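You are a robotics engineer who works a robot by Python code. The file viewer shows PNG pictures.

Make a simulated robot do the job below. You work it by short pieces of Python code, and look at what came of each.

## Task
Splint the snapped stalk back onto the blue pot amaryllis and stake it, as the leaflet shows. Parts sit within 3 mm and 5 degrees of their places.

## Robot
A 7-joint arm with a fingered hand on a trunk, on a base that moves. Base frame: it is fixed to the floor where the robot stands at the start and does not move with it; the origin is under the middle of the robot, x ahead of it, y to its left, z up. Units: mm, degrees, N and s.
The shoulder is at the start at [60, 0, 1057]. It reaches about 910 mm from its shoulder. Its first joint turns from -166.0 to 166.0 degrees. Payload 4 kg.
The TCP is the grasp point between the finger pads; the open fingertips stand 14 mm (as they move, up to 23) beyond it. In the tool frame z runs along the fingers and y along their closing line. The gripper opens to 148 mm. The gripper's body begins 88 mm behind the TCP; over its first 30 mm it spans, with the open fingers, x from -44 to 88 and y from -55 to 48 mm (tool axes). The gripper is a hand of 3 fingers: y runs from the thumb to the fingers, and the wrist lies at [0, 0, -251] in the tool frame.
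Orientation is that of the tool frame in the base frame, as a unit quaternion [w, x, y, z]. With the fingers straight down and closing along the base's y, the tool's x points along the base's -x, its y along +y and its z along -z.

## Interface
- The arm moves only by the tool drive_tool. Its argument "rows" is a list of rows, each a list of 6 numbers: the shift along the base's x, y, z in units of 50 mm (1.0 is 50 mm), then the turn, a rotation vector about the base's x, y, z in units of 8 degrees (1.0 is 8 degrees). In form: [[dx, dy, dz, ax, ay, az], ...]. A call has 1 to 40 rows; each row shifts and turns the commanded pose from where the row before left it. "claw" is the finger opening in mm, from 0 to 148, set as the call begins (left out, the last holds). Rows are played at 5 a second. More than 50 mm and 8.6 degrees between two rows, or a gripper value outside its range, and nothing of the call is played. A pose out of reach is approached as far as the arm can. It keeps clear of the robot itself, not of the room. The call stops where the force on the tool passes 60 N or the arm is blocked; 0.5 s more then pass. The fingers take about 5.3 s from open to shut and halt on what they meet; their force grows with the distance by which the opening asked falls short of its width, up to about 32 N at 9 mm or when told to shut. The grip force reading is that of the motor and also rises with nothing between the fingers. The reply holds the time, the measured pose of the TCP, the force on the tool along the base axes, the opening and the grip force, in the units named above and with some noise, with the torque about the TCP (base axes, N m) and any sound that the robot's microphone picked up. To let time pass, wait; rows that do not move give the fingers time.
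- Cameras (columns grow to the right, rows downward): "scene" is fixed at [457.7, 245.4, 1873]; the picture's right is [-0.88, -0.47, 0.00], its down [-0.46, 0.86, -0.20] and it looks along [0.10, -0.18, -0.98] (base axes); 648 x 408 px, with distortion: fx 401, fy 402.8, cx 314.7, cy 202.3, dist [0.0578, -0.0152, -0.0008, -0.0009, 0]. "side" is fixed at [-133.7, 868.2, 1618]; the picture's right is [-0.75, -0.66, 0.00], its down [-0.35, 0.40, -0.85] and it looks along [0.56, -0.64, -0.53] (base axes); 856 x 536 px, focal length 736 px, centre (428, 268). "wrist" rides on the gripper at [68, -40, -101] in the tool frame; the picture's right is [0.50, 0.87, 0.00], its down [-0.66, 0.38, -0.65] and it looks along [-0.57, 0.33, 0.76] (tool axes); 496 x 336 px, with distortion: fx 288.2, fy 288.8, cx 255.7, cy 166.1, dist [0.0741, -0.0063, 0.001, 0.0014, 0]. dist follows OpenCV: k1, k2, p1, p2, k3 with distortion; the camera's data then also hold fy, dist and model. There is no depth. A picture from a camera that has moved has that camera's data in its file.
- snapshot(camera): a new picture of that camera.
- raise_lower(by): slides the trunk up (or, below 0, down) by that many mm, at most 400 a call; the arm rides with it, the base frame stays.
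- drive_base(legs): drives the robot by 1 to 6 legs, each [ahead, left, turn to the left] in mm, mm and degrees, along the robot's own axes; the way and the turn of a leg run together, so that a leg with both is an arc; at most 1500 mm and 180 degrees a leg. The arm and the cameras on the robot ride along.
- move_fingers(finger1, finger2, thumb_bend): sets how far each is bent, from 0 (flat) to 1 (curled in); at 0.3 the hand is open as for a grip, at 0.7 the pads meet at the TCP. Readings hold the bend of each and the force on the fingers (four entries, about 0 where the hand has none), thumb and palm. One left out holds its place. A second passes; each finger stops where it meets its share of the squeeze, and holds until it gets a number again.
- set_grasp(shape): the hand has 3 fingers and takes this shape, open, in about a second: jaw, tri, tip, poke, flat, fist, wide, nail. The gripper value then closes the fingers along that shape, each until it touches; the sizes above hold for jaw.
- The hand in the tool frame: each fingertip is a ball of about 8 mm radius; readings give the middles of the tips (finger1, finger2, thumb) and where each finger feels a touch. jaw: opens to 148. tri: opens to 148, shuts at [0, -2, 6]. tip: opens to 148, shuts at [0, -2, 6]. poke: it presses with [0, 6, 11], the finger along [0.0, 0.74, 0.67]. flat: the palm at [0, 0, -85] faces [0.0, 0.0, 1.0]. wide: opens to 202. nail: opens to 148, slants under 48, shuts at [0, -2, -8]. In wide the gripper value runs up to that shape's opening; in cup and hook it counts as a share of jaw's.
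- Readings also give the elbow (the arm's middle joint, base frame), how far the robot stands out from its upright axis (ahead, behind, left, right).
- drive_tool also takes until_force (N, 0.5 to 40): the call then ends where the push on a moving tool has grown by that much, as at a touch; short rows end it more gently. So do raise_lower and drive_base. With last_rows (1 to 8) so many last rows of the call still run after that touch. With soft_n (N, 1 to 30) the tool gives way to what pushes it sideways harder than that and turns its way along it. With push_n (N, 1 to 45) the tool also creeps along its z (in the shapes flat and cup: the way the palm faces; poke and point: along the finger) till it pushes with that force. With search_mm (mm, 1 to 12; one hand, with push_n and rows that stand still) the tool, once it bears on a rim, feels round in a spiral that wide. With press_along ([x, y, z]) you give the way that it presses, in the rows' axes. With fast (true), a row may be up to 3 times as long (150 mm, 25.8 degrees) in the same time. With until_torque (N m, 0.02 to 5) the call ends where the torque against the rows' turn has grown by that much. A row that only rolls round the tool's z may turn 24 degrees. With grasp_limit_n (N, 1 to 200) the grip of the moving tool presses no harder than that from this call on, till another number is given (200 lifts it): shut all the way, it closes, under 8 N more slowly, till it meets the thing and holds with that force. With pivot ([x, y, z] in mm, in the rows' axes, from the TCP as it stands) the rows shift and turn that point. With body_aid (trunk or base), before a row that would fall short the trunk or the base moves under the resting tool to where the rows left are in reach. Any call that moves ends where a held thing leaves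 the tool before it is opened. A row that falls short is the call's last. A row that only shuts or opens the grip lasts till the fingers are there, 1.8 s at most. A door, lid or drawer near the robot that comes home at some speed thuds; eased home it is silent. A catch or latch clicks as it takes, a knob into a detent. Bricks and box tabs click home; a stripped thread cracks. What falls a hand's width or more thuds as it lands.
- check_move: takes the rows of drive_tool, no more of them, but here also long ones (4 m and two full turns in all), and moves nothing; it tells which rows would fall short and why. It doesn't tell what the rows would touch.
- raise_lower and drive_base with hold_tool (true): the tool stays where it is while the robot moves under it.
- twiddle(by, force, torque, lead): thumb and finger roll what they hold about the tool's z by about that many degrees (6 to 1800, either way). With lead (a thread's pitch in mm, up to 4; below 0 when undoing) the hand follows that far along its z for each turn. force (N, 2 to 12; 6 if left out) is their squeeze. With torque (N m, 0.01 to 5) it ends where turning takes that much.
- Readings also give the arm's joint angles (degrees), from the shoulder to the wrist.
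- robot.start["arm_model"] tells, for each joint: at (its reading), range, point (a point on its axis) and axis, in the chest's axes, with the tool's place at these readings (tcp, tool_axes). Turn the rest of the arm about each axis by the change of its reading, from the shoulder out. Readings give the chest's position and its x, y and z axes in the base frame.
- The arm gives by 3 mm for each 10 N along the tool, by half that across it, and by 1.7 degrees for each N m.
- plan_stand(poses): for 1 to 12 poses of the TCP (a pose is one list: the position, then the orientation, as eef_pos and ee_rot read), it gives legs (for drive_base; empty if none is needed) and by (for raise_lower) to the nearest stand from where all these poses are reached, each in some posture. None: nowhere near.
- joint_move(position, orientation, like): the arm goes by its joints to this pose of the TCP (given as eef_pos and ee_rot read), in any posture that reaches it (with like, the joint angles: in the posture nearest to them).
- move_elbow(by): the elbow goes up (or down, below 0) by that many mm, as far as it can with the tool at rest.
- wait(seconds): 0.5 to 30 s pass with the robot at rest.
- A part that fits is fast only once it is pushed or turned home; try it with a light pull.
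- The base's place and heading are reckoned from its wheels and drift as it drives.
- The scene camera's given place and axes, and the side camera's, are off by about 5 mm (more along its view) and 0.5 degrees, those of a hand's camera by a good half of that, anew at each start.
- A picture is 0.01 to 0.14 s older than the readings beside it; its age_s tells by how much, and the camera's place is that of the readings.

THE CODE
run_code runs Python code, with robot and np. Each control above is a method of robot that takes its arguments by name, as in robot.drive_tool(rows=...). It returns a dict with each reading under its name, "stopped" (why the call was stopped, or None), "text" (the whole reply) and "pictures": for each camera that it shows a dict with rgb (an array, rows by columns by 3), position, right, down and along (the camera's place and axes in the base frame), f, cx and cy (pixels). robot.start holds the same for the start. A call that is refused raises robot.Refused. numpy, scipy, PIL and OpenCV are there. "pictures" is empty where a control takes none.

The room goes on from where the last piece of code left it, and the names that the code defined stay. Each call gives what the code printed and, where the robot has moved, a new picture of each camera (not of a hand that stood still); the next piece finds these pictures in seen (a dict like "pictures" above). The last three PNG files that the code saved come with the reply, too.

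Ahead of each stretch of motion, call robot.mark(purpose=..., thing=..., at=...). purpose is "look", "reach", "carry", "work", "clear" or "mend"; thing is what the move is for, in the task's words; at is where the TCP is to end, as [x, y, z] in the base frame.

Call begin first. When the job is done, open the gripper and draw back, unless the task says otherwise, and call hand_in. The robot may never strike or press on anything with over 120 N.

Request:
begin()

```text
The code runs in /workdir/runs/start0.
clock: 0.0
eef_pos: [330.3, -120.2, 1211.8]
ee_rot: [0.0, 0.001, 1.0, 0.0]
contact_force: [0.3, 0.1, 1.0]
ft_torque: [-0.03, 0.0, -0.01]
grip_width: 147.9
grip_force: 0.1
shape: jaw
bend: [0.3, 0.3, 0.3]
finger forces: [0.0, 0.0, 0.0, 0.0, 0.0, 0.0]
fingertips: [[70.9, 40.7, 5.8], [-70.3, 42.0, 5.7], [0.4, -81.0, 6.0]]
joint angles: [-33.7, -15.4, -43.9, 94.4, -10.7, 96.7, -100.4]
elbow: [21.1, -55.4, 1386.9]
trunk travel left (down, up): [-492.0, 98.0]
robot x, y, heading: [-1.6, -3.2, -0.1]
stands out: [414.0, 285.0, 342.0, 261.0]
chest position: [0.0, -0.3, 1057.1]
chest axes: [[1.0, 0.0, 0.0], [0.0, 1.0, 0.0], [0.0, 0.0, 1.0]]
at 0 s; pictures: scene, wrist, side
```

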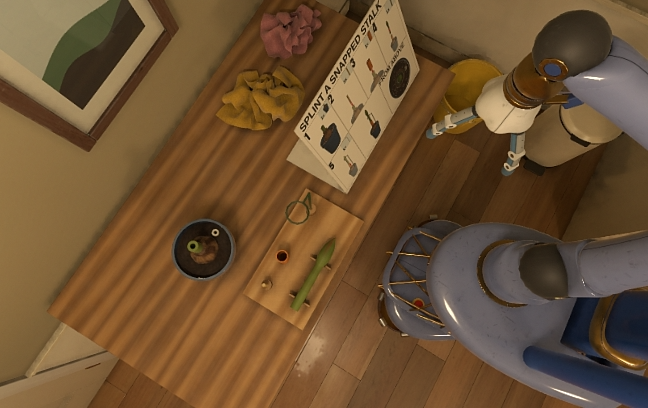

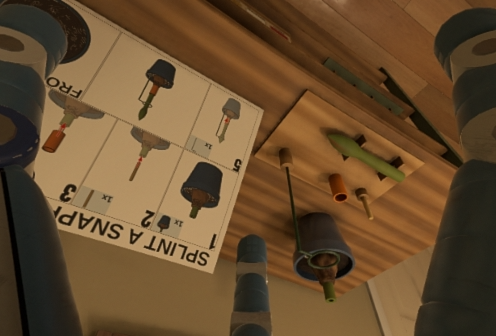

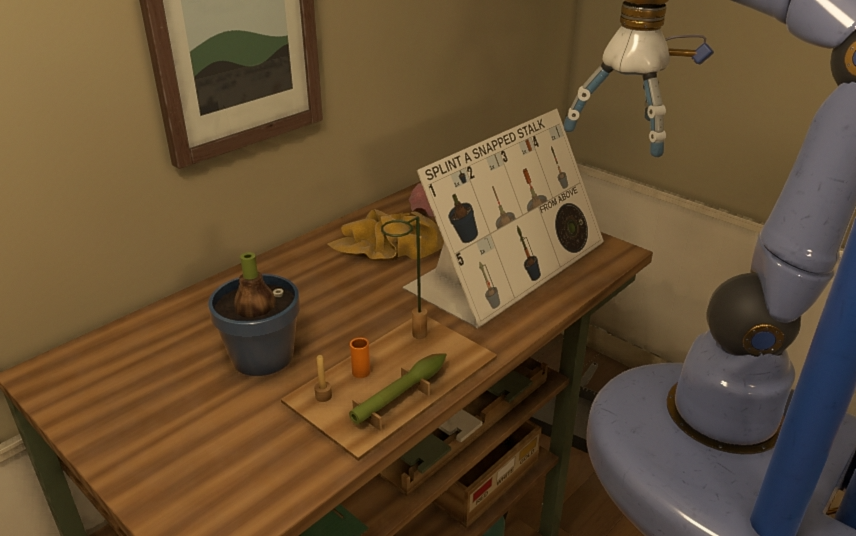

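```python
import cv2, numpy as np
from PIL import Image
print(robot.start.keys())
P=robot.start['pictures']
for k,v in P.items():
    print(k,{a:b for a,b in v.items() if a!='rgb'}, v['rgb'].shape)
print(robot.start['arm_model'])
def crop(p,x0,y0,x1,y1,s,name,rot=False):
    im=p['rgb'] if isinstance(p,dict) else p
    c=im[y0:y1,x0:x1]
    c=cv2.resize(c,None,fx=s,fy=s,interpolation=cv2.INTER_CUBIC)
    if rot: c=c[::-1,::-1]
    Image.fromarray(np.ascontiguousarray(np.clip(c,0,255).astype(np.uint8))).save(name)
crop(P['side'],400,100,620,330,5,'a.png')
crop(P['wrist'],0,0,280,290,4,'b.png',True)
crop(P['scene'],280,0,430,200,6,'c.png')
```

```text
dict_keys(['stopped', 'text', 'clock', 'eef_pos', 'ee_rot', 'contact_force', 'ft_torque', 'grip_width', 'grip_force', 'shape', 'bend', 'finger forces', 'fingertips', 'joint angles', 'elbow', 'trunk travel left (down, up)', 'robot x, y, heading', 'stands out', 'chest position', 'chest axes', 'pictures', 'arm_model'])
scene {'position': array([ 457.7,  245.4, 1873. ]), 'right': array([-0.8808, -0.4734,  0.    ]), 'down': array([-0.4636,  0.8627, -0.202 ]), 'along': array([ 0.0956, -0.1779, -0.9794]), 'f': 401.0, 'cx': 314.7, 'cy': 202.3, 'fy': 402.8, 'dist': array([ 0.0578, -0.0152, -0.0008, -0.0009,  0.    ]), 'model': 'radial', 'age_s': 0.116} (408, 648, 3)
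wrist {'position': array([ 261.9, -158.8, 1311.6]), 'right': array([-0.5001,  0.866 , -0.0011]), 'down': array([0.6553, 0.3792, 0.6533]), 'along': array([ 0.5661,  0.326 , -0.7571]), 'f': 288.2, 'cx': 255.7, 'cy': 166.1, 'fy': 288.8, 'dist': array([ 0.0741, -0.0063,  0.001 ,  0.0014,  0.    ]), 'model': 'radial', 'age_s': 0.116} (336, 496, 3)
side {'position': array([-133.7,  868.2, 1618. ]), 'right': array([-0.7549, -0.6559,  0.    ]), 'down': array([-0.3462,  0.3984, -0.8494]), 'along': array([ 0.5571, -0.6412, -0.5278]), 'f': 736.3, 'cx': 428.0, 'cy': 268.0, 'age_s': 0.131} (536, 856, 3)
{'at': [-33.7, -15.36, -43.87, 94.39, -10.65, 96.7, -100.38], 'range': [[-164.0, 164.0], [-84.0, 118.0], [-147.0, 147.0], [2.0, 147.0], [-164.0, 164.0], [-115.0, 115.0], [-172.0, 172.0]], 'point': [[60.0, 0.0, -161.7], [60.0, 0.0, 0.2], [37.8, -14.9, 97.6], [21.0, -56.5, 331.7], [116.7, -80.9, 379.4], [331.6, -120.3, 405.1], [331.6, -120.3, 335.1]], 'axis': [[0.0, 0.0, -1.0], [-0.5549, 0.8319, 0.0], [-0.2204, -0.147, 0.9643], [0.1559, 0.9705, 0.1836], [0.9769, -0.179, 0.1167], [0.1803, 0.9836, 0.0], [0.0, 0.0, -1.0]], 'slides': [False, False, False, False, False, False, False], 'tcp': [331.6, -120.3, 154.4], 'tool_axes': [[-1.0, 0.0001, 0.0], [0.0001, 1.0, 0.0], [0.0, 0.0, -1.0]]}
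at 0 s; pictures: a.png, b.png, c.png
```

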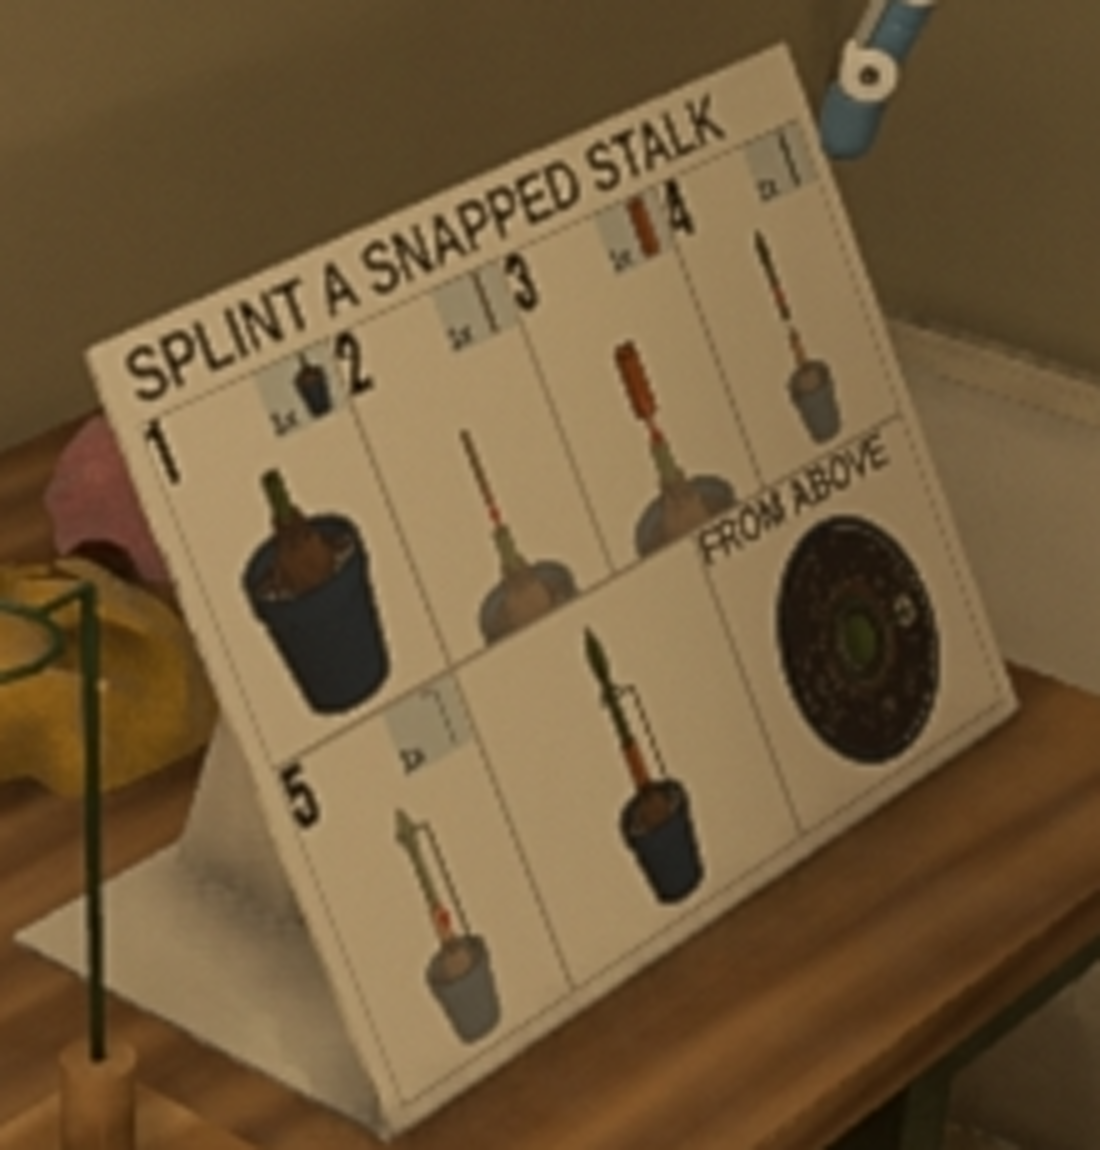

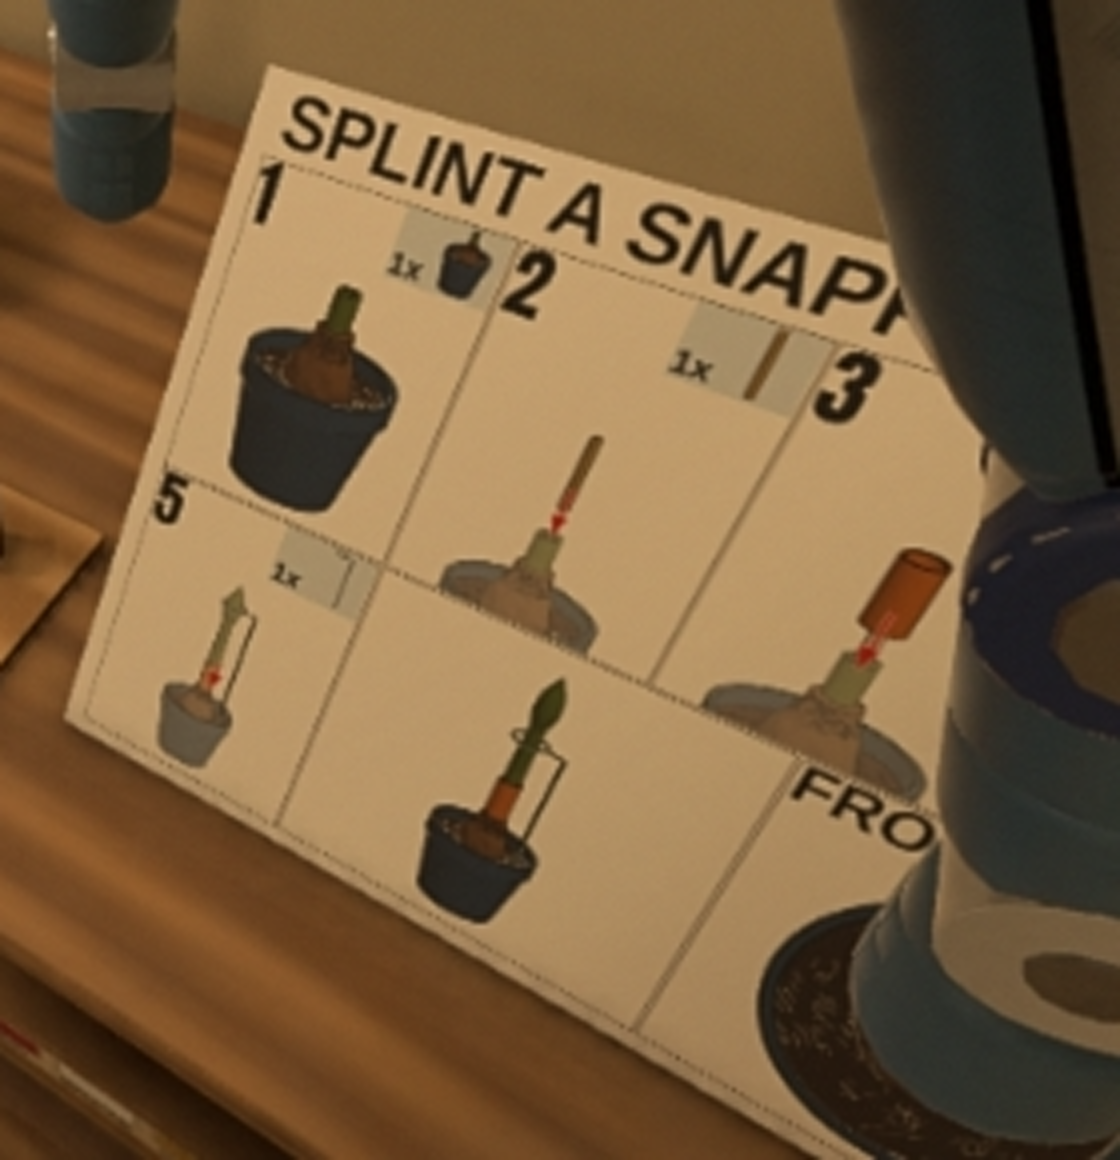

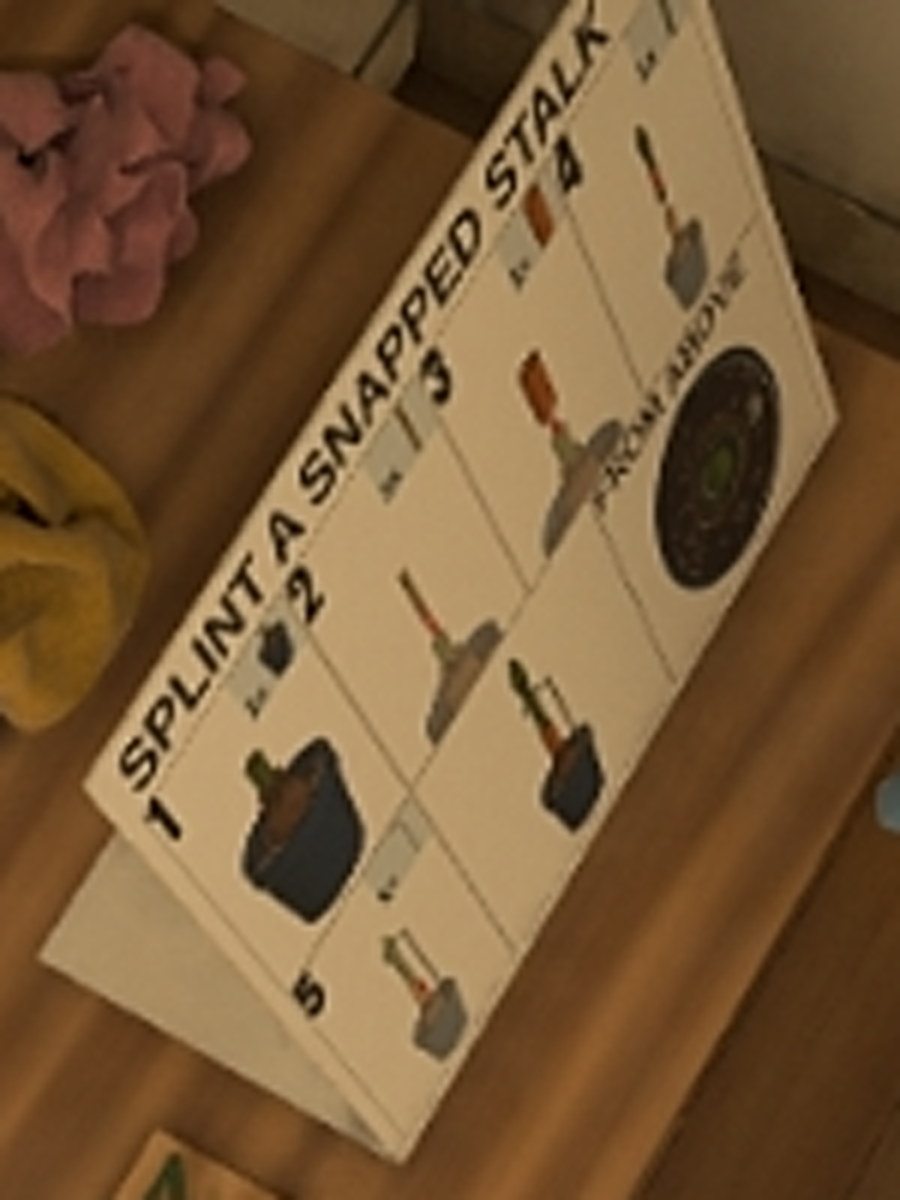

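```python
def avg(cam,n=8):
    ims=[];p=None
    for i in range(n):
        r=robot.snapshot(camera=cam); p=r['pictures'][cam]; ims.append(p['rgb'].astype(np.float32))
    p=dict(p); p['rgb']=np.mean(ims,0); return p
S0=avg('scene',12);D0=avg('side',12);W0=avg('wrist',12)
def crop(p,x0,y0,x1,y1,s,name,g=1.4,grid=10,pts=None):
    im=p['rgb'] if isinstance(p,dict) else p
    c=im[y0:y1,x0:x1].astype(np.float32)
    c=cv2.resize(c,None,fx=s,fy=s,interpolation=cv2.INTER_CUBIC)
    c=255*(np.clip(c/255,0,1))**(1/g)
    c=np.ascontiguousarray(np.clip(c,0,255).astype(np.uint8))
    if grid:
        for x in range((x0+grid-1)//grid*grid,x1,grid):
            X=int((x-x0+.5)*s); cv2.line(c,(X,0),(X,8),(255,255,255),1); cv2.putText(c,str(x),(X-12,20),0,.38,(255,255,255),1)
        for y in range((y0+grid-1)//grid*grid,y1,grid):
            Y=int((y-y0+.5)*s); cv2.line(c,(0,Y),(8,Y),(255,255,255),1); cv2.putText(c,str(y),(10,Y+4),0,.38,(255,255,255),1)
    if pts is not None:
        for q in pts:
            cv2.circle(c,(int(round((q[0]-x0+.5)*s-.5)),int(round((q[1]-y0+.5)*s-.5))),1,(0,255,255),-1)
    Image.fromarray(c).save(name)
    return c
crop(S0,160,180,370,335,6,'a.png')
crop(D0,195,240,315,385,8,'b.png')
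crop(D0,300,205,460,440,5,'c.png')
```

```text
at 0 s; pictures: a.png, b.png, c.png
```

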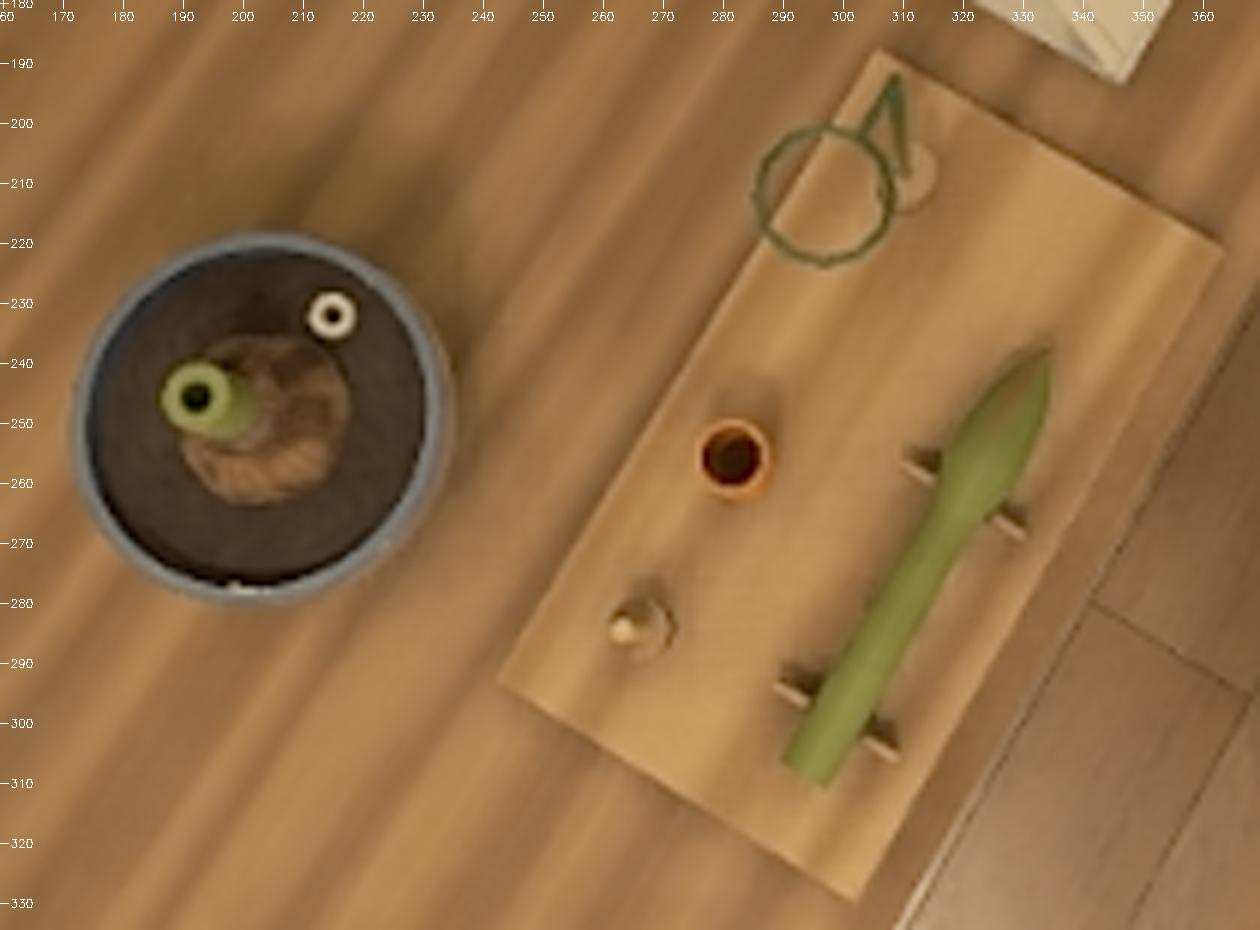

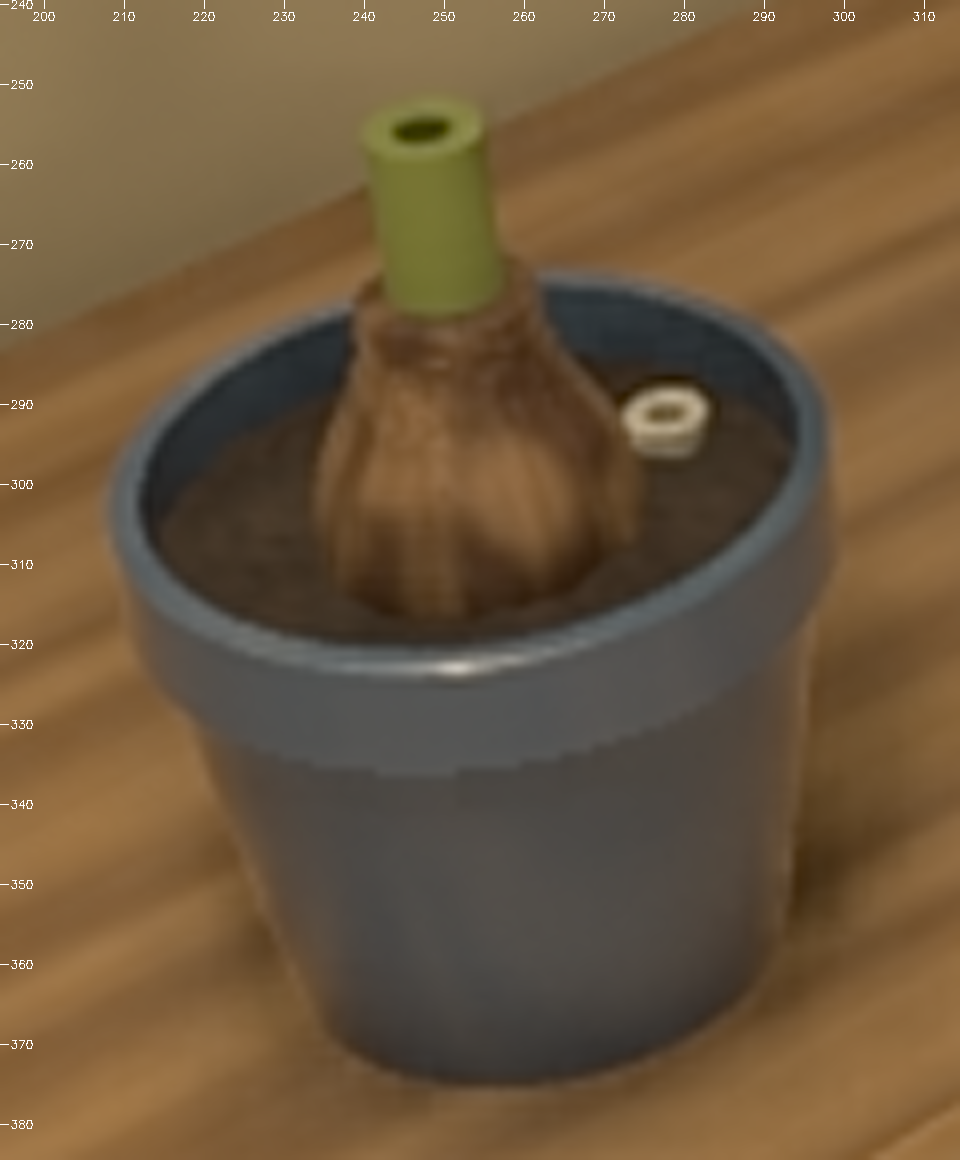

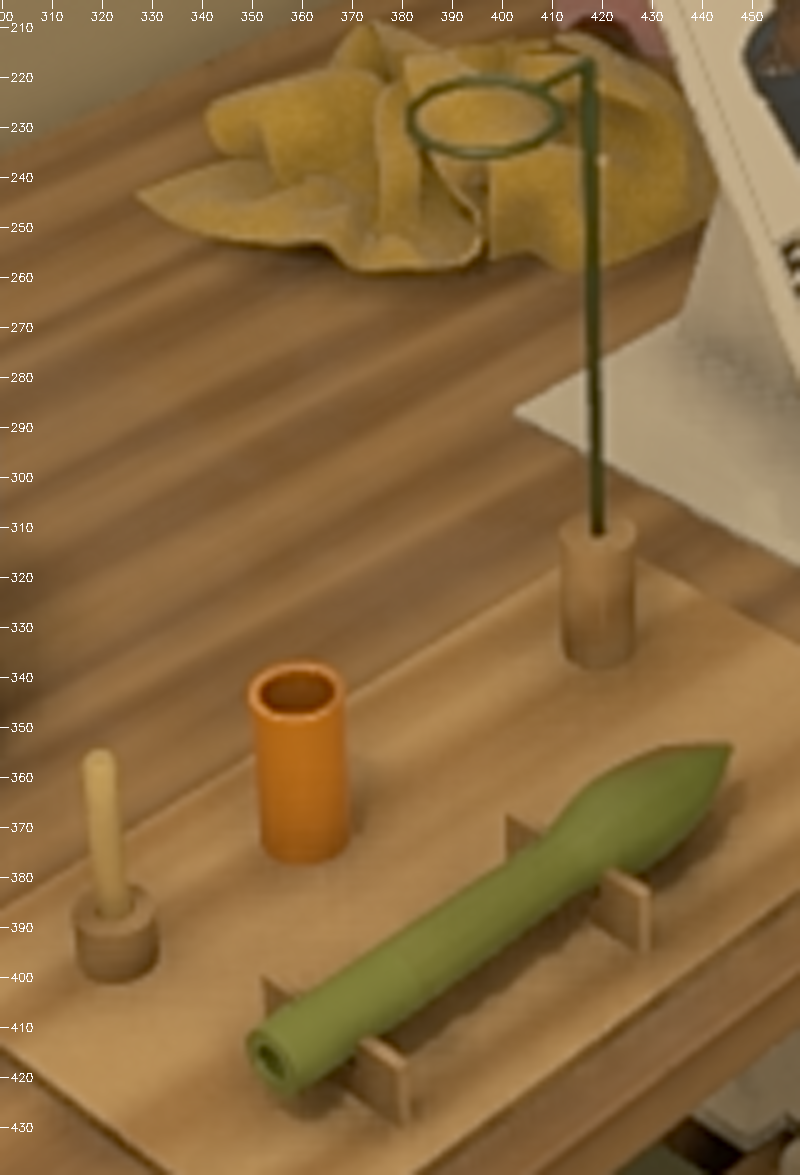

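```python
from scipy.spatial.transform import Rotation as Rot
from scipy.optimize import least_squares
np.set_printoptions(precision=2,suppress=True,linewidth=160)
def Kd(p):
    return np.array([[p['f'],0,p['cx']],[0,p.get('fy',p['f']),p['cy']],[0,0,1.]]), np.array(p.get('dist',np.zeros(5)),float)
def Rc(p):
    M=np.array([p['right'],p['down'],p['along']],float); U,_,V=np.linalg.svd(M); return U@V
def proj(p,X):
    X=np.atleast_2d(np.array(X,float)); K,d=Kd(p)
    c=(X-p['position'])@Rc(p).T
    return cv2.projectPoints(c,np.zeros(3),np.zeros(3),K,d)[0].reshape(-1,2)
def ray(p,uv):
    K,d=Kd(p); n=cv2.undistortPoints(np.array([[uv]],float),K,d).ravel()
    v=Rc(p).T@np.array([n[0],n[1],1]); return np.array(p['position'],float),v/np.linalg.norm(v)
def tri(*obs):
    A=np.zeros((3,3));b=np.zeros(3)
    for p,uv in obs:
        o,v=ray(p,uv);M=np.eye(3)-np.outer(v,v);A+=M;b+=M@o
    X=np.linalg.solve(A,b)
    return X,[ (proj(p,X)[0]-uv).round(1) for p,uv in obs]
def onz(p,uv,z):
    o,v=ray(p,uv); return o+v*(z-o[2])/v[2]
crop(W0,245,80,435,230,6,'a.png')
crop(W0,270,200,370,320,9,'b.png',g=1.8)
def sc(x,y): return np.array([160+(x+.5)/6-.5,180+(y+.5)/6-.5])
def d1(x,y): return np.array([195+(x+.5)/8-.5,240+(y+.5)/8-.5])
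def d2(x,y): return np.array([300+(x+.5)/5-.5,205+(y+.5)/5-.5])
F={'stump':(sc(197,397),d1(422,129)),'socket':(sc(332,315),d1(665,412)),'dowel':(sc(624,628),d2(99,757)),'sleeve':(sc(732,457),d2(297,690)),
'staketop':(sc(895,77),d2(588,63)),'ring':(sc(824,195),d2(486,116)),'stakehole':(sc(906,175),d2(597,533)),'budtip':(sc(1051,347),d2(731,746)),'stalkend':(sc(804,776),d2(269,1061))}
for k,(a,b) in F.items():
    X,e=tri((S0,a),(D0,b)); print(k,X,e,proj(W0,X))
```

```text
stump [ 728.36  299.65 1021.72] [array([-3.2,  1. ]), array([4.2, 0.6])] [[332.12 301.43]]
socket [726.79 252.75 932.35] [array([-2.7,  0.8]), array([3.8, 0.4])] [[308.65 256.94]]
dowel [569.16 303.82 907.83] [array([-2.4,  0.8]), array([3.9, 0.1])] [[370.57 218.7 ]]
sleeve [565.66 225.   889.76] [array([-2. ,  0.6]), array([3.2, 0. ])] [[341.02 198.73]]
staketop [ 560.26   89.28 1065.77] [array([-2. ,  0.6]), array([ 2.7, -0.2])] [[299.71 252.37]]
ring [ 561.65  136.4  1065.3 ] [array([-1.8,  0.5]), array([ 2.4, -0.1])] [[324.18 261.51]]
stakehole [559.    87.89 881.93] [array([-1.7,  0.5]), array([ 2.6, -0.1])] [[288.65 169.9 ]]
budtip [472.33 119.01 852.36] [array([-1.7,  0.4]), array([ 2.6, -0.2])] [[326.36 136.54]]
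stalkend [480.6  322.74 850.85] [array([-2. ,  0.7]), array([ 3.5, -0. ])] [[399.51 177.82]]
at 0 s; pictures: a.png, b.png
```

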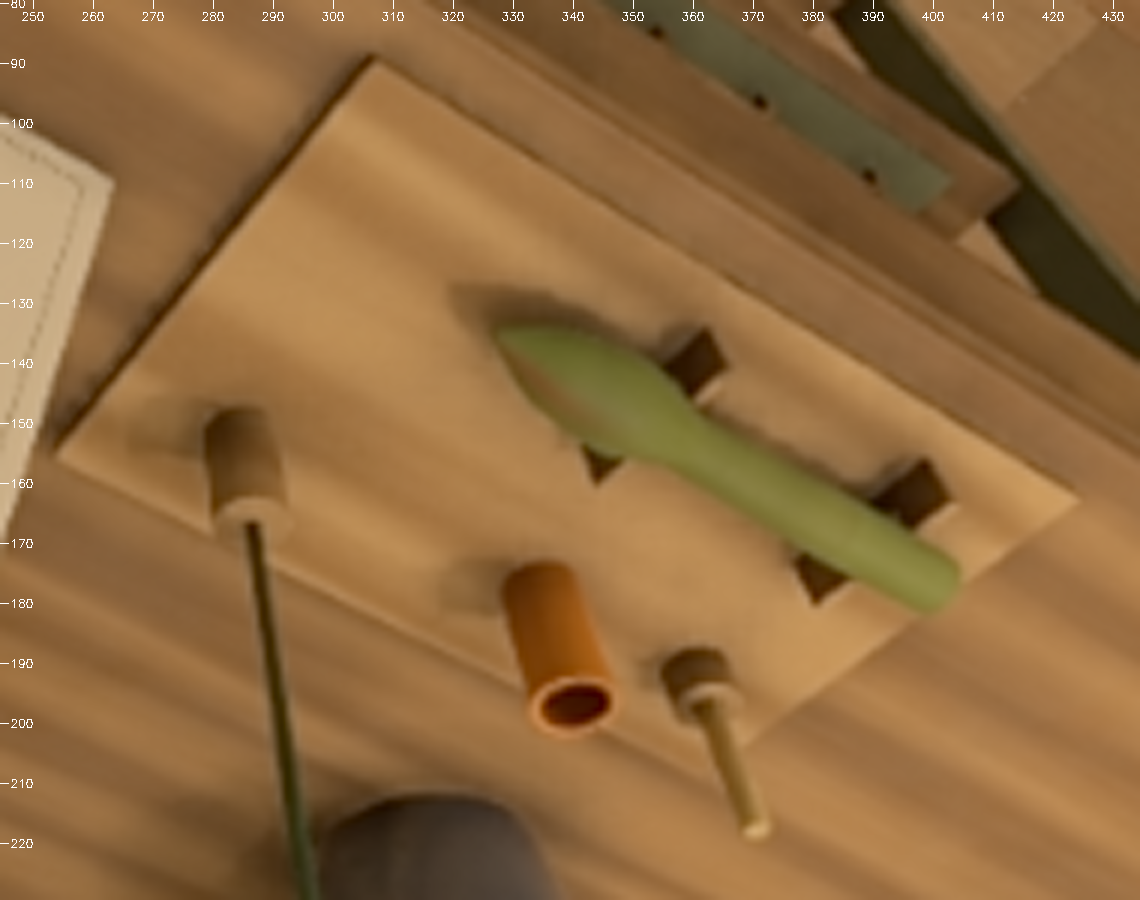

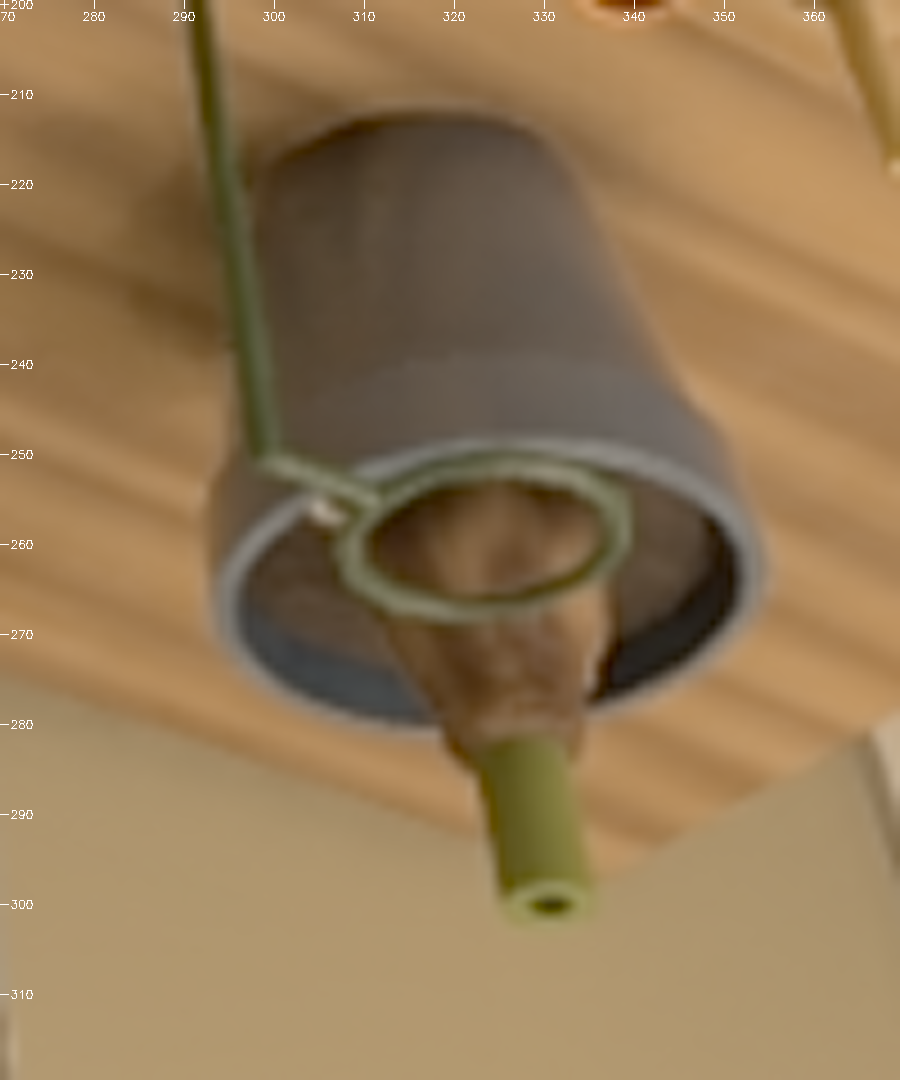

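```python
def q2R(q): return Rot.from_quat([q[1],q[2],q[3],q[0]]).as_matrix()
def R2q(R):
    q=Rot.from_matrix(R).as_quat(); return [float(q[3]),float(q[0]),float(q[1]),float(q[2])]
def Rz(a): return Rot.from_euler('z',a,degrees=True).as_matrix()
def Ry(a): return Rot.from_euler('y',a,degrees=True).as_matrix()
def Rx(a): return Rot.from_euler('x',a,degrees=True).as_matrix()
RD=np.diag([-1.,1,-1])
def down(yaw): return Rz(yaw)@RD
RH=np.array([[0,0,1],[0,-1,0],[1,0,0.]]).T
def horiz(yaw): return Rz(yaw)@RH
def pose(p,R): return [float(a) for a in p]+R2q(R)
A=[pose([569,304,900],down(0)),pose([728,300,1120],down(0)),pose([728,300,1030],down(0)),pose([566,225,880],down(0)),pose([478,240,855],down(90))]
B=[pose([728,300,1180],horiz(20)),pose([728,300,1100],horiz(20)),pose([560,89,1020],horiz(0)),pose([727,253,1200],horiz(0)),pose([727,253,1060],horiz(0))]
for L in (A,B,A+B):
    print(robot.plan_stand(poses=L)['text'])
for z in (0,100,200,300,400): print(z,onz(S0,(379,290),z),onz(S0,(392,248),z),onz(S0,(415,226),z))
print('table edge',onz(S0,(270,406),822),onz(S0,(452,72),822),onz(D0,(652,254),822),onz(D0,(270,535),822), onz(S0,(48,313),822),onz(D0,(0,375),822))
print('leaflet',tri((S0,(294,131)),(D0,(417,170)),(W0,(213,273))),tri((S0,(346.5,193.5)),(D0,(477,328)),(W0,(263.5,110))),tri((S0,(419.5,70)),(D0,(604,241))))
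crop(S0,360,0,648,408,3,'a.png',grid=20)
crop(D0,540,0,856,536,2,'b.png',grid=20)
```

```text
legs: [[150.0, 225.0, 0.0]]
by: 0.0
legs: []
by: 0.0
legs: [[150.0, 375.0, 0.0]]
by: 0.0
0 [190.78 123.93   0.  ] [221.62 -74.71   0.  ] [ 171.86 -218.16    0.  ]
100 [205.03 130.41 100.  ] [234.22 -57.62 100.  ] [ 187.12 -193.41  100.  ]
200 [219.29 136.9  200.  ] [246.83 -40.53 200.  ] [ 202.38 -168.66  200.  ]
300 [233.54 143.38 300.  ] [259.43 -23.44 300.  ] [ 217.64 -143.91  300.  ]
400 [247.79 149.87 400.  ] [272.03  -6.35 400.  ] [ 232.9  -119.16  400.  ]
table edge [419.61 541.86 822.  ] [ 395.09 -459.87  822.  ] [ 385.97 -451.57  822.  ] [431.58 529.19 822.  ] [1008.91  611.9   822.  ] [1022.07  621.26  822.  ]
leaflet (array([ 647.62,   -9.11, 1085.82]), [array([-1.9, -0.6]), array([2.7, 1.3]), array([0.8, 1.2])]) (array([499.79,  -4.81, 821.45]), [array([-1.5,  0.2]), array([3.1, 0.5]), array([-0.,  1.])]) (array([ 479.26, -413.54,  835.41]), [array([-0.4,  0.1]), array([ 0.5, -0.1])])
at 0 s; pictures: scene, wrist, side, a.png, b.png
```

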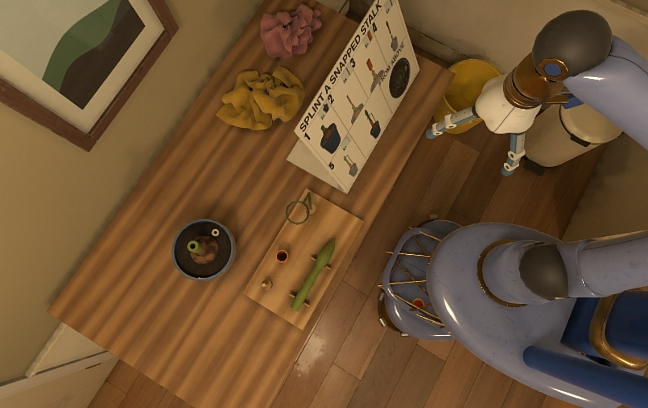

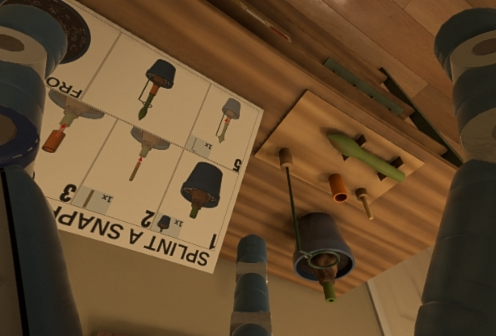

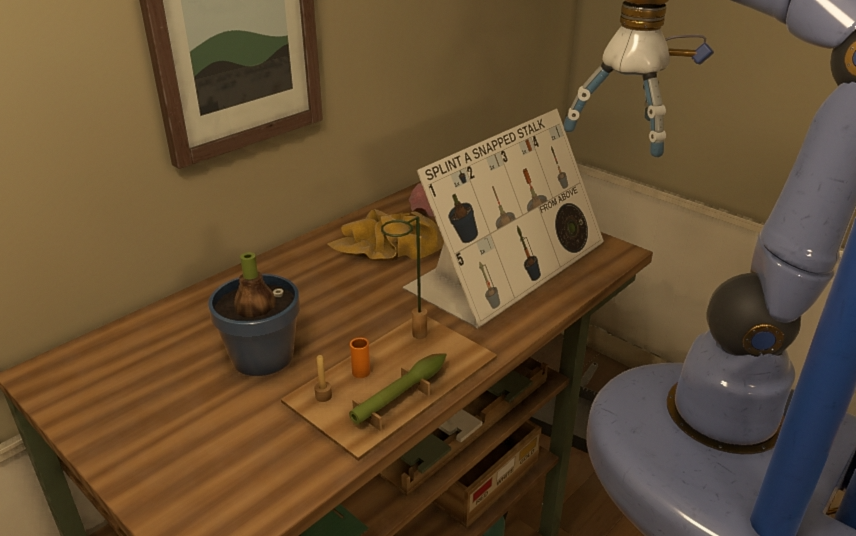

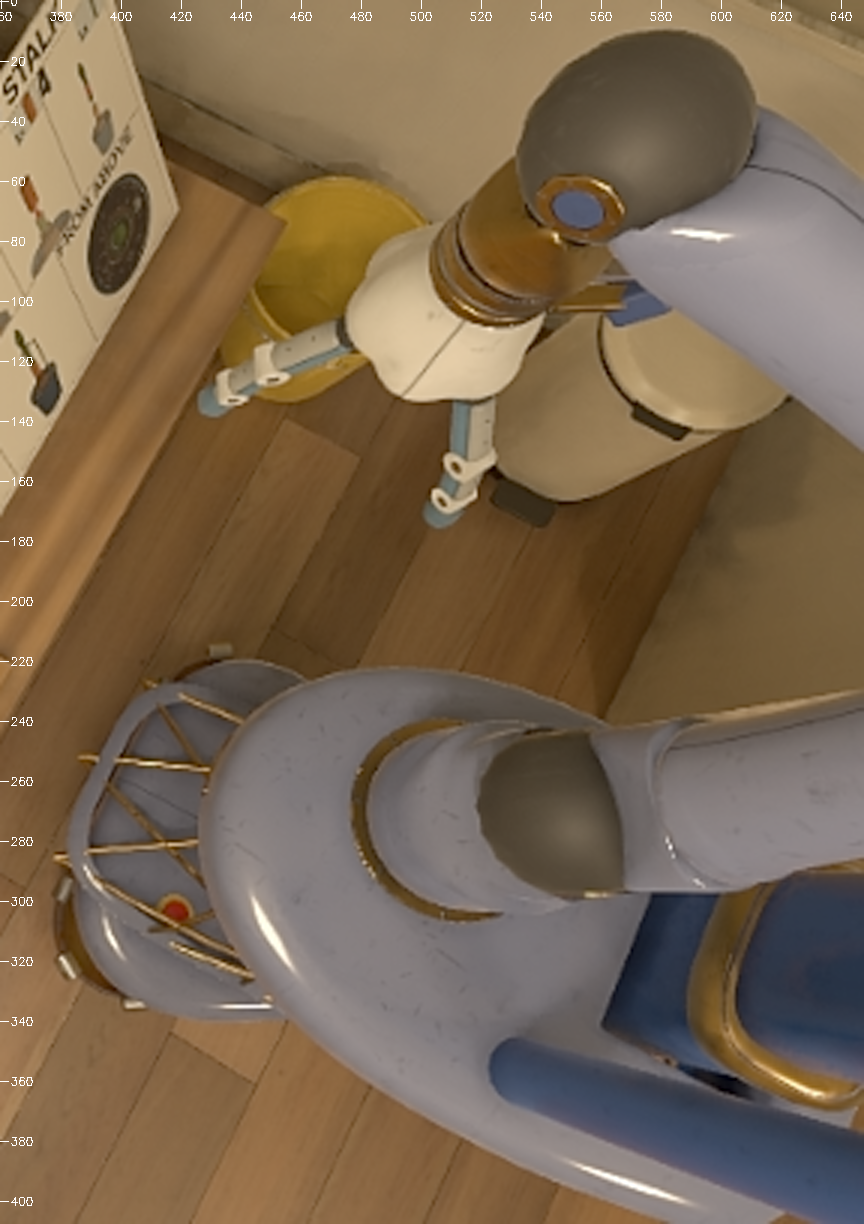

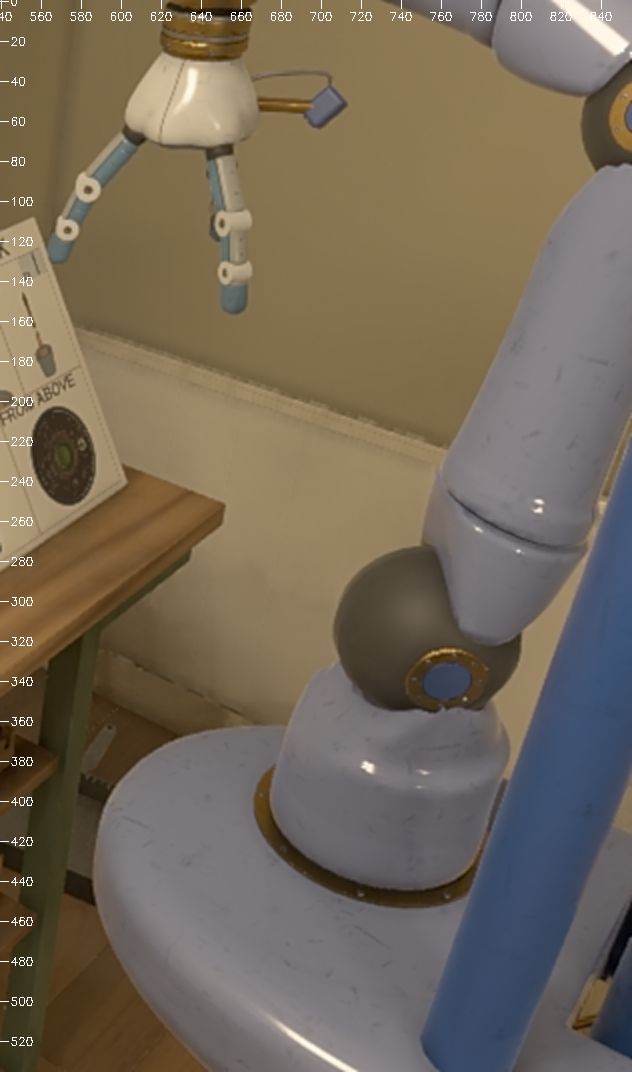

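```python
AM=robot.start['arm_model']
q0=np.array(AM['at']);PT=np.array(AM['point']);AX=np.array(AM['axis']);RG=np.array(AM['range'])
def fk(q,chest):
    R=np.eye(3);t=np.zeros(3);pts=[]
    for i in range(7):
        pts.append(R@PT[i]+t+chest)
        Ri=Rot.from_rotvec(AX[i]/np.linalg.norm(AX[i])*np.radians(q[i]-q0[i])).as_matrix()
        t=t+R@(PT[i]-Ri@PT[i]);R=R@Ri
    return R@np.array(AM['tcp'])+t+chest,R@np.array(AM['tool_axes']).T,np.array(pts)
def ik(p,R,q,chest):
    def f(x):
        a,b,_=fk(x,chest)
        return np.r_[a-p,300*Rot.from_matrix(b@R.T).as_rotvec(),0.02*(x-q)]
    s=least_squares(f,np.clip(q,RG[:,0]+1.1,RG[:,1]-1.1),bounds=(RG[:,0]+1,RG[:,1]-1))
    return s.x,np.linalg.norm(s.fun[:6])
ch=np.array([85,220,1147.]);q=q0.copy()
seq=[([569,304,980],down(0)),([569,304,900],down(0)),([728,300,1125],down(0)),([566,225,885],down(0)),([728,300,1125],down(0)),([478,240,857],down(88)),([500,260,1000],down(88)),([728,300,1185],horiz(20)),([728,300,1110],horiz(20)),([640,270,1110],horiz(20)),([490,50,1020],horiz(30)),([560,89,1000],horiz(30)),([727,253,1190],horiz(30)),([727,253,1050],horiz(30))]
p,R,_=fk(q,ch)
for p1,R1 in seq:
    rv=Rot.from_matrix(R1@R.T).as_rotvec();em=0
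    for s in np.linspace(0,1,9)[1:]:
        q,e=ik(p+(np.array(p1)-p)*s,Rot.from_rotvec(rv*s).as_matrix()@R,q,ch);em=max(e,em)
    p,R=np.array(p1,float),R1
    print(p1,q.round(0),round(em,1),'elbow',fk(q,ch)[2][3].round(0))
r=robot.snapshot(camera='wrist');print(r['text'],r.keys())
print(np.array([robot.snapshot(camera='wrist')['pictures']['wrist']['position'] for i in range(4)]))
```

```text
[569, 304, 980] [-35.  29. -30. 110.  19.  47. -95.] 0.0 elbow [ 310.  315. 1427.]
[569, 304, 900] [ -31.   38.  -25.  111.   26.   36. -100.] 0.0 elbow [ 352.  327. 1393.]
[728, 300, 1125] [-20.  47. -29.  49.  21.  88. -91.] 0.0 elbow [ 403.  295. 1353.]
[566, 225, 885] [ -20.   38.  -23.  114.   27.   33. -112.] 0.0 elbow [ 372.  285. 1390.]
[728, 300, 1125] [-20.  47. -28.  49.  20.  88. -91.] 0.0 elbow [ 403.  294. 1353.]
[478, 240, 857] [  -2.   33.    2.  132.   -4.   15. -171.] 0.0 elbow [ 358.  228. 1410.]
[500, 260, 1000] [  -3.   13.    4.  125.   -1.   42. -170.] 0.0 elbow [ 258.  228. 1466.]
[728, 300, 1185] [  65.   70.   94.  128. -163.   44. -171.] 35.0 elbow [ 313.  -48. 1267.]
[728, 300, 1110] [  62.   72.   88.  129. -163.   46. -171.] 68.4 elbow [ 328.  -45. 1252.]
[640, 270, 1110] [  76.   73.   94.  146. -163.   50. -171.] 68.5 elbow [ 255.  -83. 1249.]
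[490, 50, 1020] [ 128.   68.   88.  139. -163.  -18. -171.] 160.6 elbow [ -19.  -50. 1270.]
[560, 89, 1000] [ 111.   69.   84.  136. -163.   -4. -171.] 160.5 elbow [  68.  -88. 1265.]
[727, 253, 1190] [  75.   69.   94.  122. -163.   18. -171.] 142.7 elbow [ 260.  -73. 1272.]
[727, 253, 1050] [  70.   71.   83.  123. -163.   22. -171.] 107.9 elbow [ 291.  -67. 1251.]
taken dict_keys(['stopped', 'text', 'taken', 'pictures'])
[[ 261.9 -158.8 1311.6]
 [ 261.9 -158.8 1311.6]
 [ 261.9 -158.8 1311.6]
 [ 261.9 -158.8 1311.6]]
at 0 s; pictures: none, as the robot has not moved
```

```python
for left in (220,280):
    ch=np.array([85,left,1147.]);q=q0.copy()
    seq=[([569,304,980],down(-75)),([569,304,900],down(-75)),([728,300,1105],down(-150)),([566,225,885],down(-180)),([728,300,1125],down(-180)),([478,240,857],down(-272)),([500,260,1000],down(-272)),([728,300,1185],horiz(20)),([728,300,1110],horiz(20)),([640,270,1110],horiz(20)),([490,50,1020],horiz(30)),([560,89,1000],horiz(30)),([727,253,1190],horiz(30)),([727,253,1050],horiz(30))]
    p,R,_=fk(q,ch)
    for p1,R1 in seq:
        rv=Rot.from_matrix(R1@R.T).as_rotvec();em=0
        for s in np.linspace(0,1,9)[1:]:
            q,e=ik(p+(np.array(p1)-p)*s,Rot.from_rotvec(rv*s).as_matrix()@R,q,ch);em=max(e,em)
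        p,R=np.array(p1,float),R1
        print(p1,q.round(0),round(em,1),'elbow',fk(q,ch)[2][3].round(0))
    print()
```

```text
[569, 304, 980] [-38.  29. -33. 110.  21.  47. -22.] 0.0 elbow [ 309.  322. 1425.]
[569, 304, 900] [-33.  38. -27. 111.  28.  37. -27.] 0.0 elbow [ 351.  333. 1391.]
[728, 300, 1105] [-27.  51. -47.  52.  35.  88.  52.] 0.0 elbow [ 404.  324. 1339.]
[566, 225, 885] [-37.  46. -46. 114.  51.  42.  49.] 0.0 elbow [ 370.  356. 1360.]
[728, 300, 1125] [-28.  53. -53.  49.  40.  92.  81.] 0.0 elbow [ 406.  327. 1334.]
[478, 240, 857] [-54.  54. -58. 132.  77.  45. 120.] 0.0 elbow [ 337.  429. 1332.]
[500, 260, 1000] [-70.  44. -83. 125.  52.  61. 141.] 0.0 elbow [ 259.  431. 1386.]
[728, 300, 1185] [-47.  34. -57. 129. -22. -73. 127.] 0.0 elbow [ 306.  350. 1415.]
[728, 300, 1110] [-41.  47. -49. 129. -14. -84. 126.] 0.0 elbow [ 359.  372. 1361.]
[640, 270, 1110] [-41.  43. -53. 146. -19. -98. 122.] 0.0 elbow [ 349.  360. 1378.]
[490, 50, 1020] [  38.   55.  -30.  130.  -86. -114.   91.] 7.3 elbow [ 364.   25. 1316.]
[560, 89, 1000] [  31.   56.  -22.  128.  -74. -108.   94.] 0.0 elbow [ 393.   55. 1308.]
[727, 253, 1190] [  6.  24.  -9. 123. -48. -69. 117.] 0.0 elbow [ 313.  196. 1440.]
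[727, 253, 1050] [  7.  46.  -8. 121. -43. -84. 103.] 0.0 elbow [ 409.  180. 1355.]

[569, 304, 980] [-33.  29. -37. 111.  23.  47. -32.] 0.0 elbow [ 316.  365. 1427.]
[569, 304, 900] [-27.  38. -30. 113.  31.  37. -38.] 0.0 elbow [ 361.  371. 1392.]
[728, 300, 1105] [-24.  51. -50.  55.  37.  87.  45.] 0.0 elbow [ 409.  365. 1341.]
[566, 225, 885] [-30.  48. -48. 113.  53.  44.  40.] 0.0 elbow [ 390.  392. 1353.]
[728, 300, 1125] [-24.  52. -56.  51.  41.  92.  74.] 0.0 elbow [ 412.  367. 1336.]
[478, 240, 857] [-45.  56. -61. 132.  78.  48. 109.] 0.0 elbow [ 372.  462. 1320.]
[500, 260, 1000] [-61.  47. -85. 125.  54.  63. 129.] 0.0 elbow [ 295.  479. 1376.]
[728, 300, 1185] [-34.  32. -52. 128. -31. -77. 127.] 0.0 elbow [ 326.  366. 1420.]
[728, 300, 1110] [-28.  45. -45. 128. -23. -87. 124.] 0.0 elbow [ 382.  378. 1368.]
[640, 270, 1110] [ -26.   42.  -50.  143.  -31. -101.  120.] 0.0 elbow [ 375.  360. 1382.]
[490, 50, 1020] [  44.   56.  -29.  119.  -88. -114.   99.] 0.0 elbow [ 346.   59. 1307.]
[560, 89, 1000] [  37.   57.  -23.  118.  -78. -107.  100.] 0.0 elbow [ 376.   85. 1300.]
[727, 253, 1190] [ 12.  26. -12. 119. -56. -74. 122.] 0.0 elbow [ 321.  234. 1433.]
[727, 253, 1050] [ 14.  47. -10. 117. -51. -85. 107.] 0.0 elbow [ 407.  207. 1348.]
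at 0 s; pictures: none, as the robot has not moved
```

```python
robot.mark(purpose='reach',thing='dowel (splint)',at=[415,120,1297])
r=robot.drive_base(legs=[[85,240,0]]);print(r['text'])
VIEWS={}
def tcp(r): return np.array(r['eef_pos'],float),q2R(r['ee_rot'])
def look(name,r,n=8):
    v={c:avg(c,n) for c in ('wrist','scene','side')}; v['r']=r; VIEWS[name]=v; return v
VIEWS['v0']={'wrist':W0,'scene':S0,'side':D0,'r':robot.start}
look('v1',r)
if not r['stopped']:
    r=robot.raise_lower(by=85);print(r['text'])
    look('v2',r)
```

```text
clock: 2.0
eef_pos: [416.0, 120.3, 1211.5]
ee_rot: [0.0, 0.0, 1.0, 0.0]
contact_force: [-0.3, 0.3, -0.6]
ft_torque: [-0.03, 0.01, -0.03]
grip_width: 147.9
grip_force: 0.1
shape: jaw
bend: [0.3, 0.3, 0.3]
finger forces: [0.0, 0.0, 0.1, 0.1, 0.0, 0.0]
fingertips: [[70.9, 40.7, 5.8], [-70.3, 42.0, 5.7], [0.4, -81.0, 6.0]]
joint angles: [-33.7, -15.4, -43.9, 94.4, -10.7, 96.7, -100.4]
elbow: [105.1, 182.2, 1387.5]
trunk travel left (down, up): [-492.0, 98.0]
robot x, y, heading: [84.6, 239.0, -0.2]
stands out: [414.0, 336.0, 342.0, 325.0]
chest position: [83.9, 239.7, 1056.2]
chest axes: [[1.0, 0.0016, -0.0002], [-0.0016, 1.0, -0.0004], [0.0002, 0.0004, 1.0]]
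clock: 3.7
eef_pos: [415.7, 119.1, 1295.5]
ee_rot: [0.0, 0.0, 1.0, 0.0]
contact_force: [0.4, 0.0, 0.7]
ft_torque: [0.02, 0.01, 0.02]
grip_width: 147.9
grip_force: 0.1
shape: jaw
bend: [0.3, 0.3, 0.3]
finger forces: [0.1, 0.0, 0.0, 0.0, 0.0, 0.0]
fingertips: [[70.9, 40.7, 5.8], [-70.3, 42.0, 5.7], [0.4, -81.0, 6.0]]
joint angles: [-33.4, -15.4, -43.6, 94.5, -10.6, 96.6, -100.4]
elbow: [103.4, 185.6, 1475.8]
trunk travel left (down, up): [-577.0, 13.0]
robot x, y, heading: [82.8, 236.7, 0.1]
stands out: [414.0, 336.0, 342.0, 325.0]
chest position: [83.0, 238.8, 1141.5]
chest axes: [[1.0, 0.0016, 0.0], [-0.0016, 1.0, -0.0001], [0.0, 0.0001, 1.0]]
at 4 s; pictures: scene, wrist, side
```

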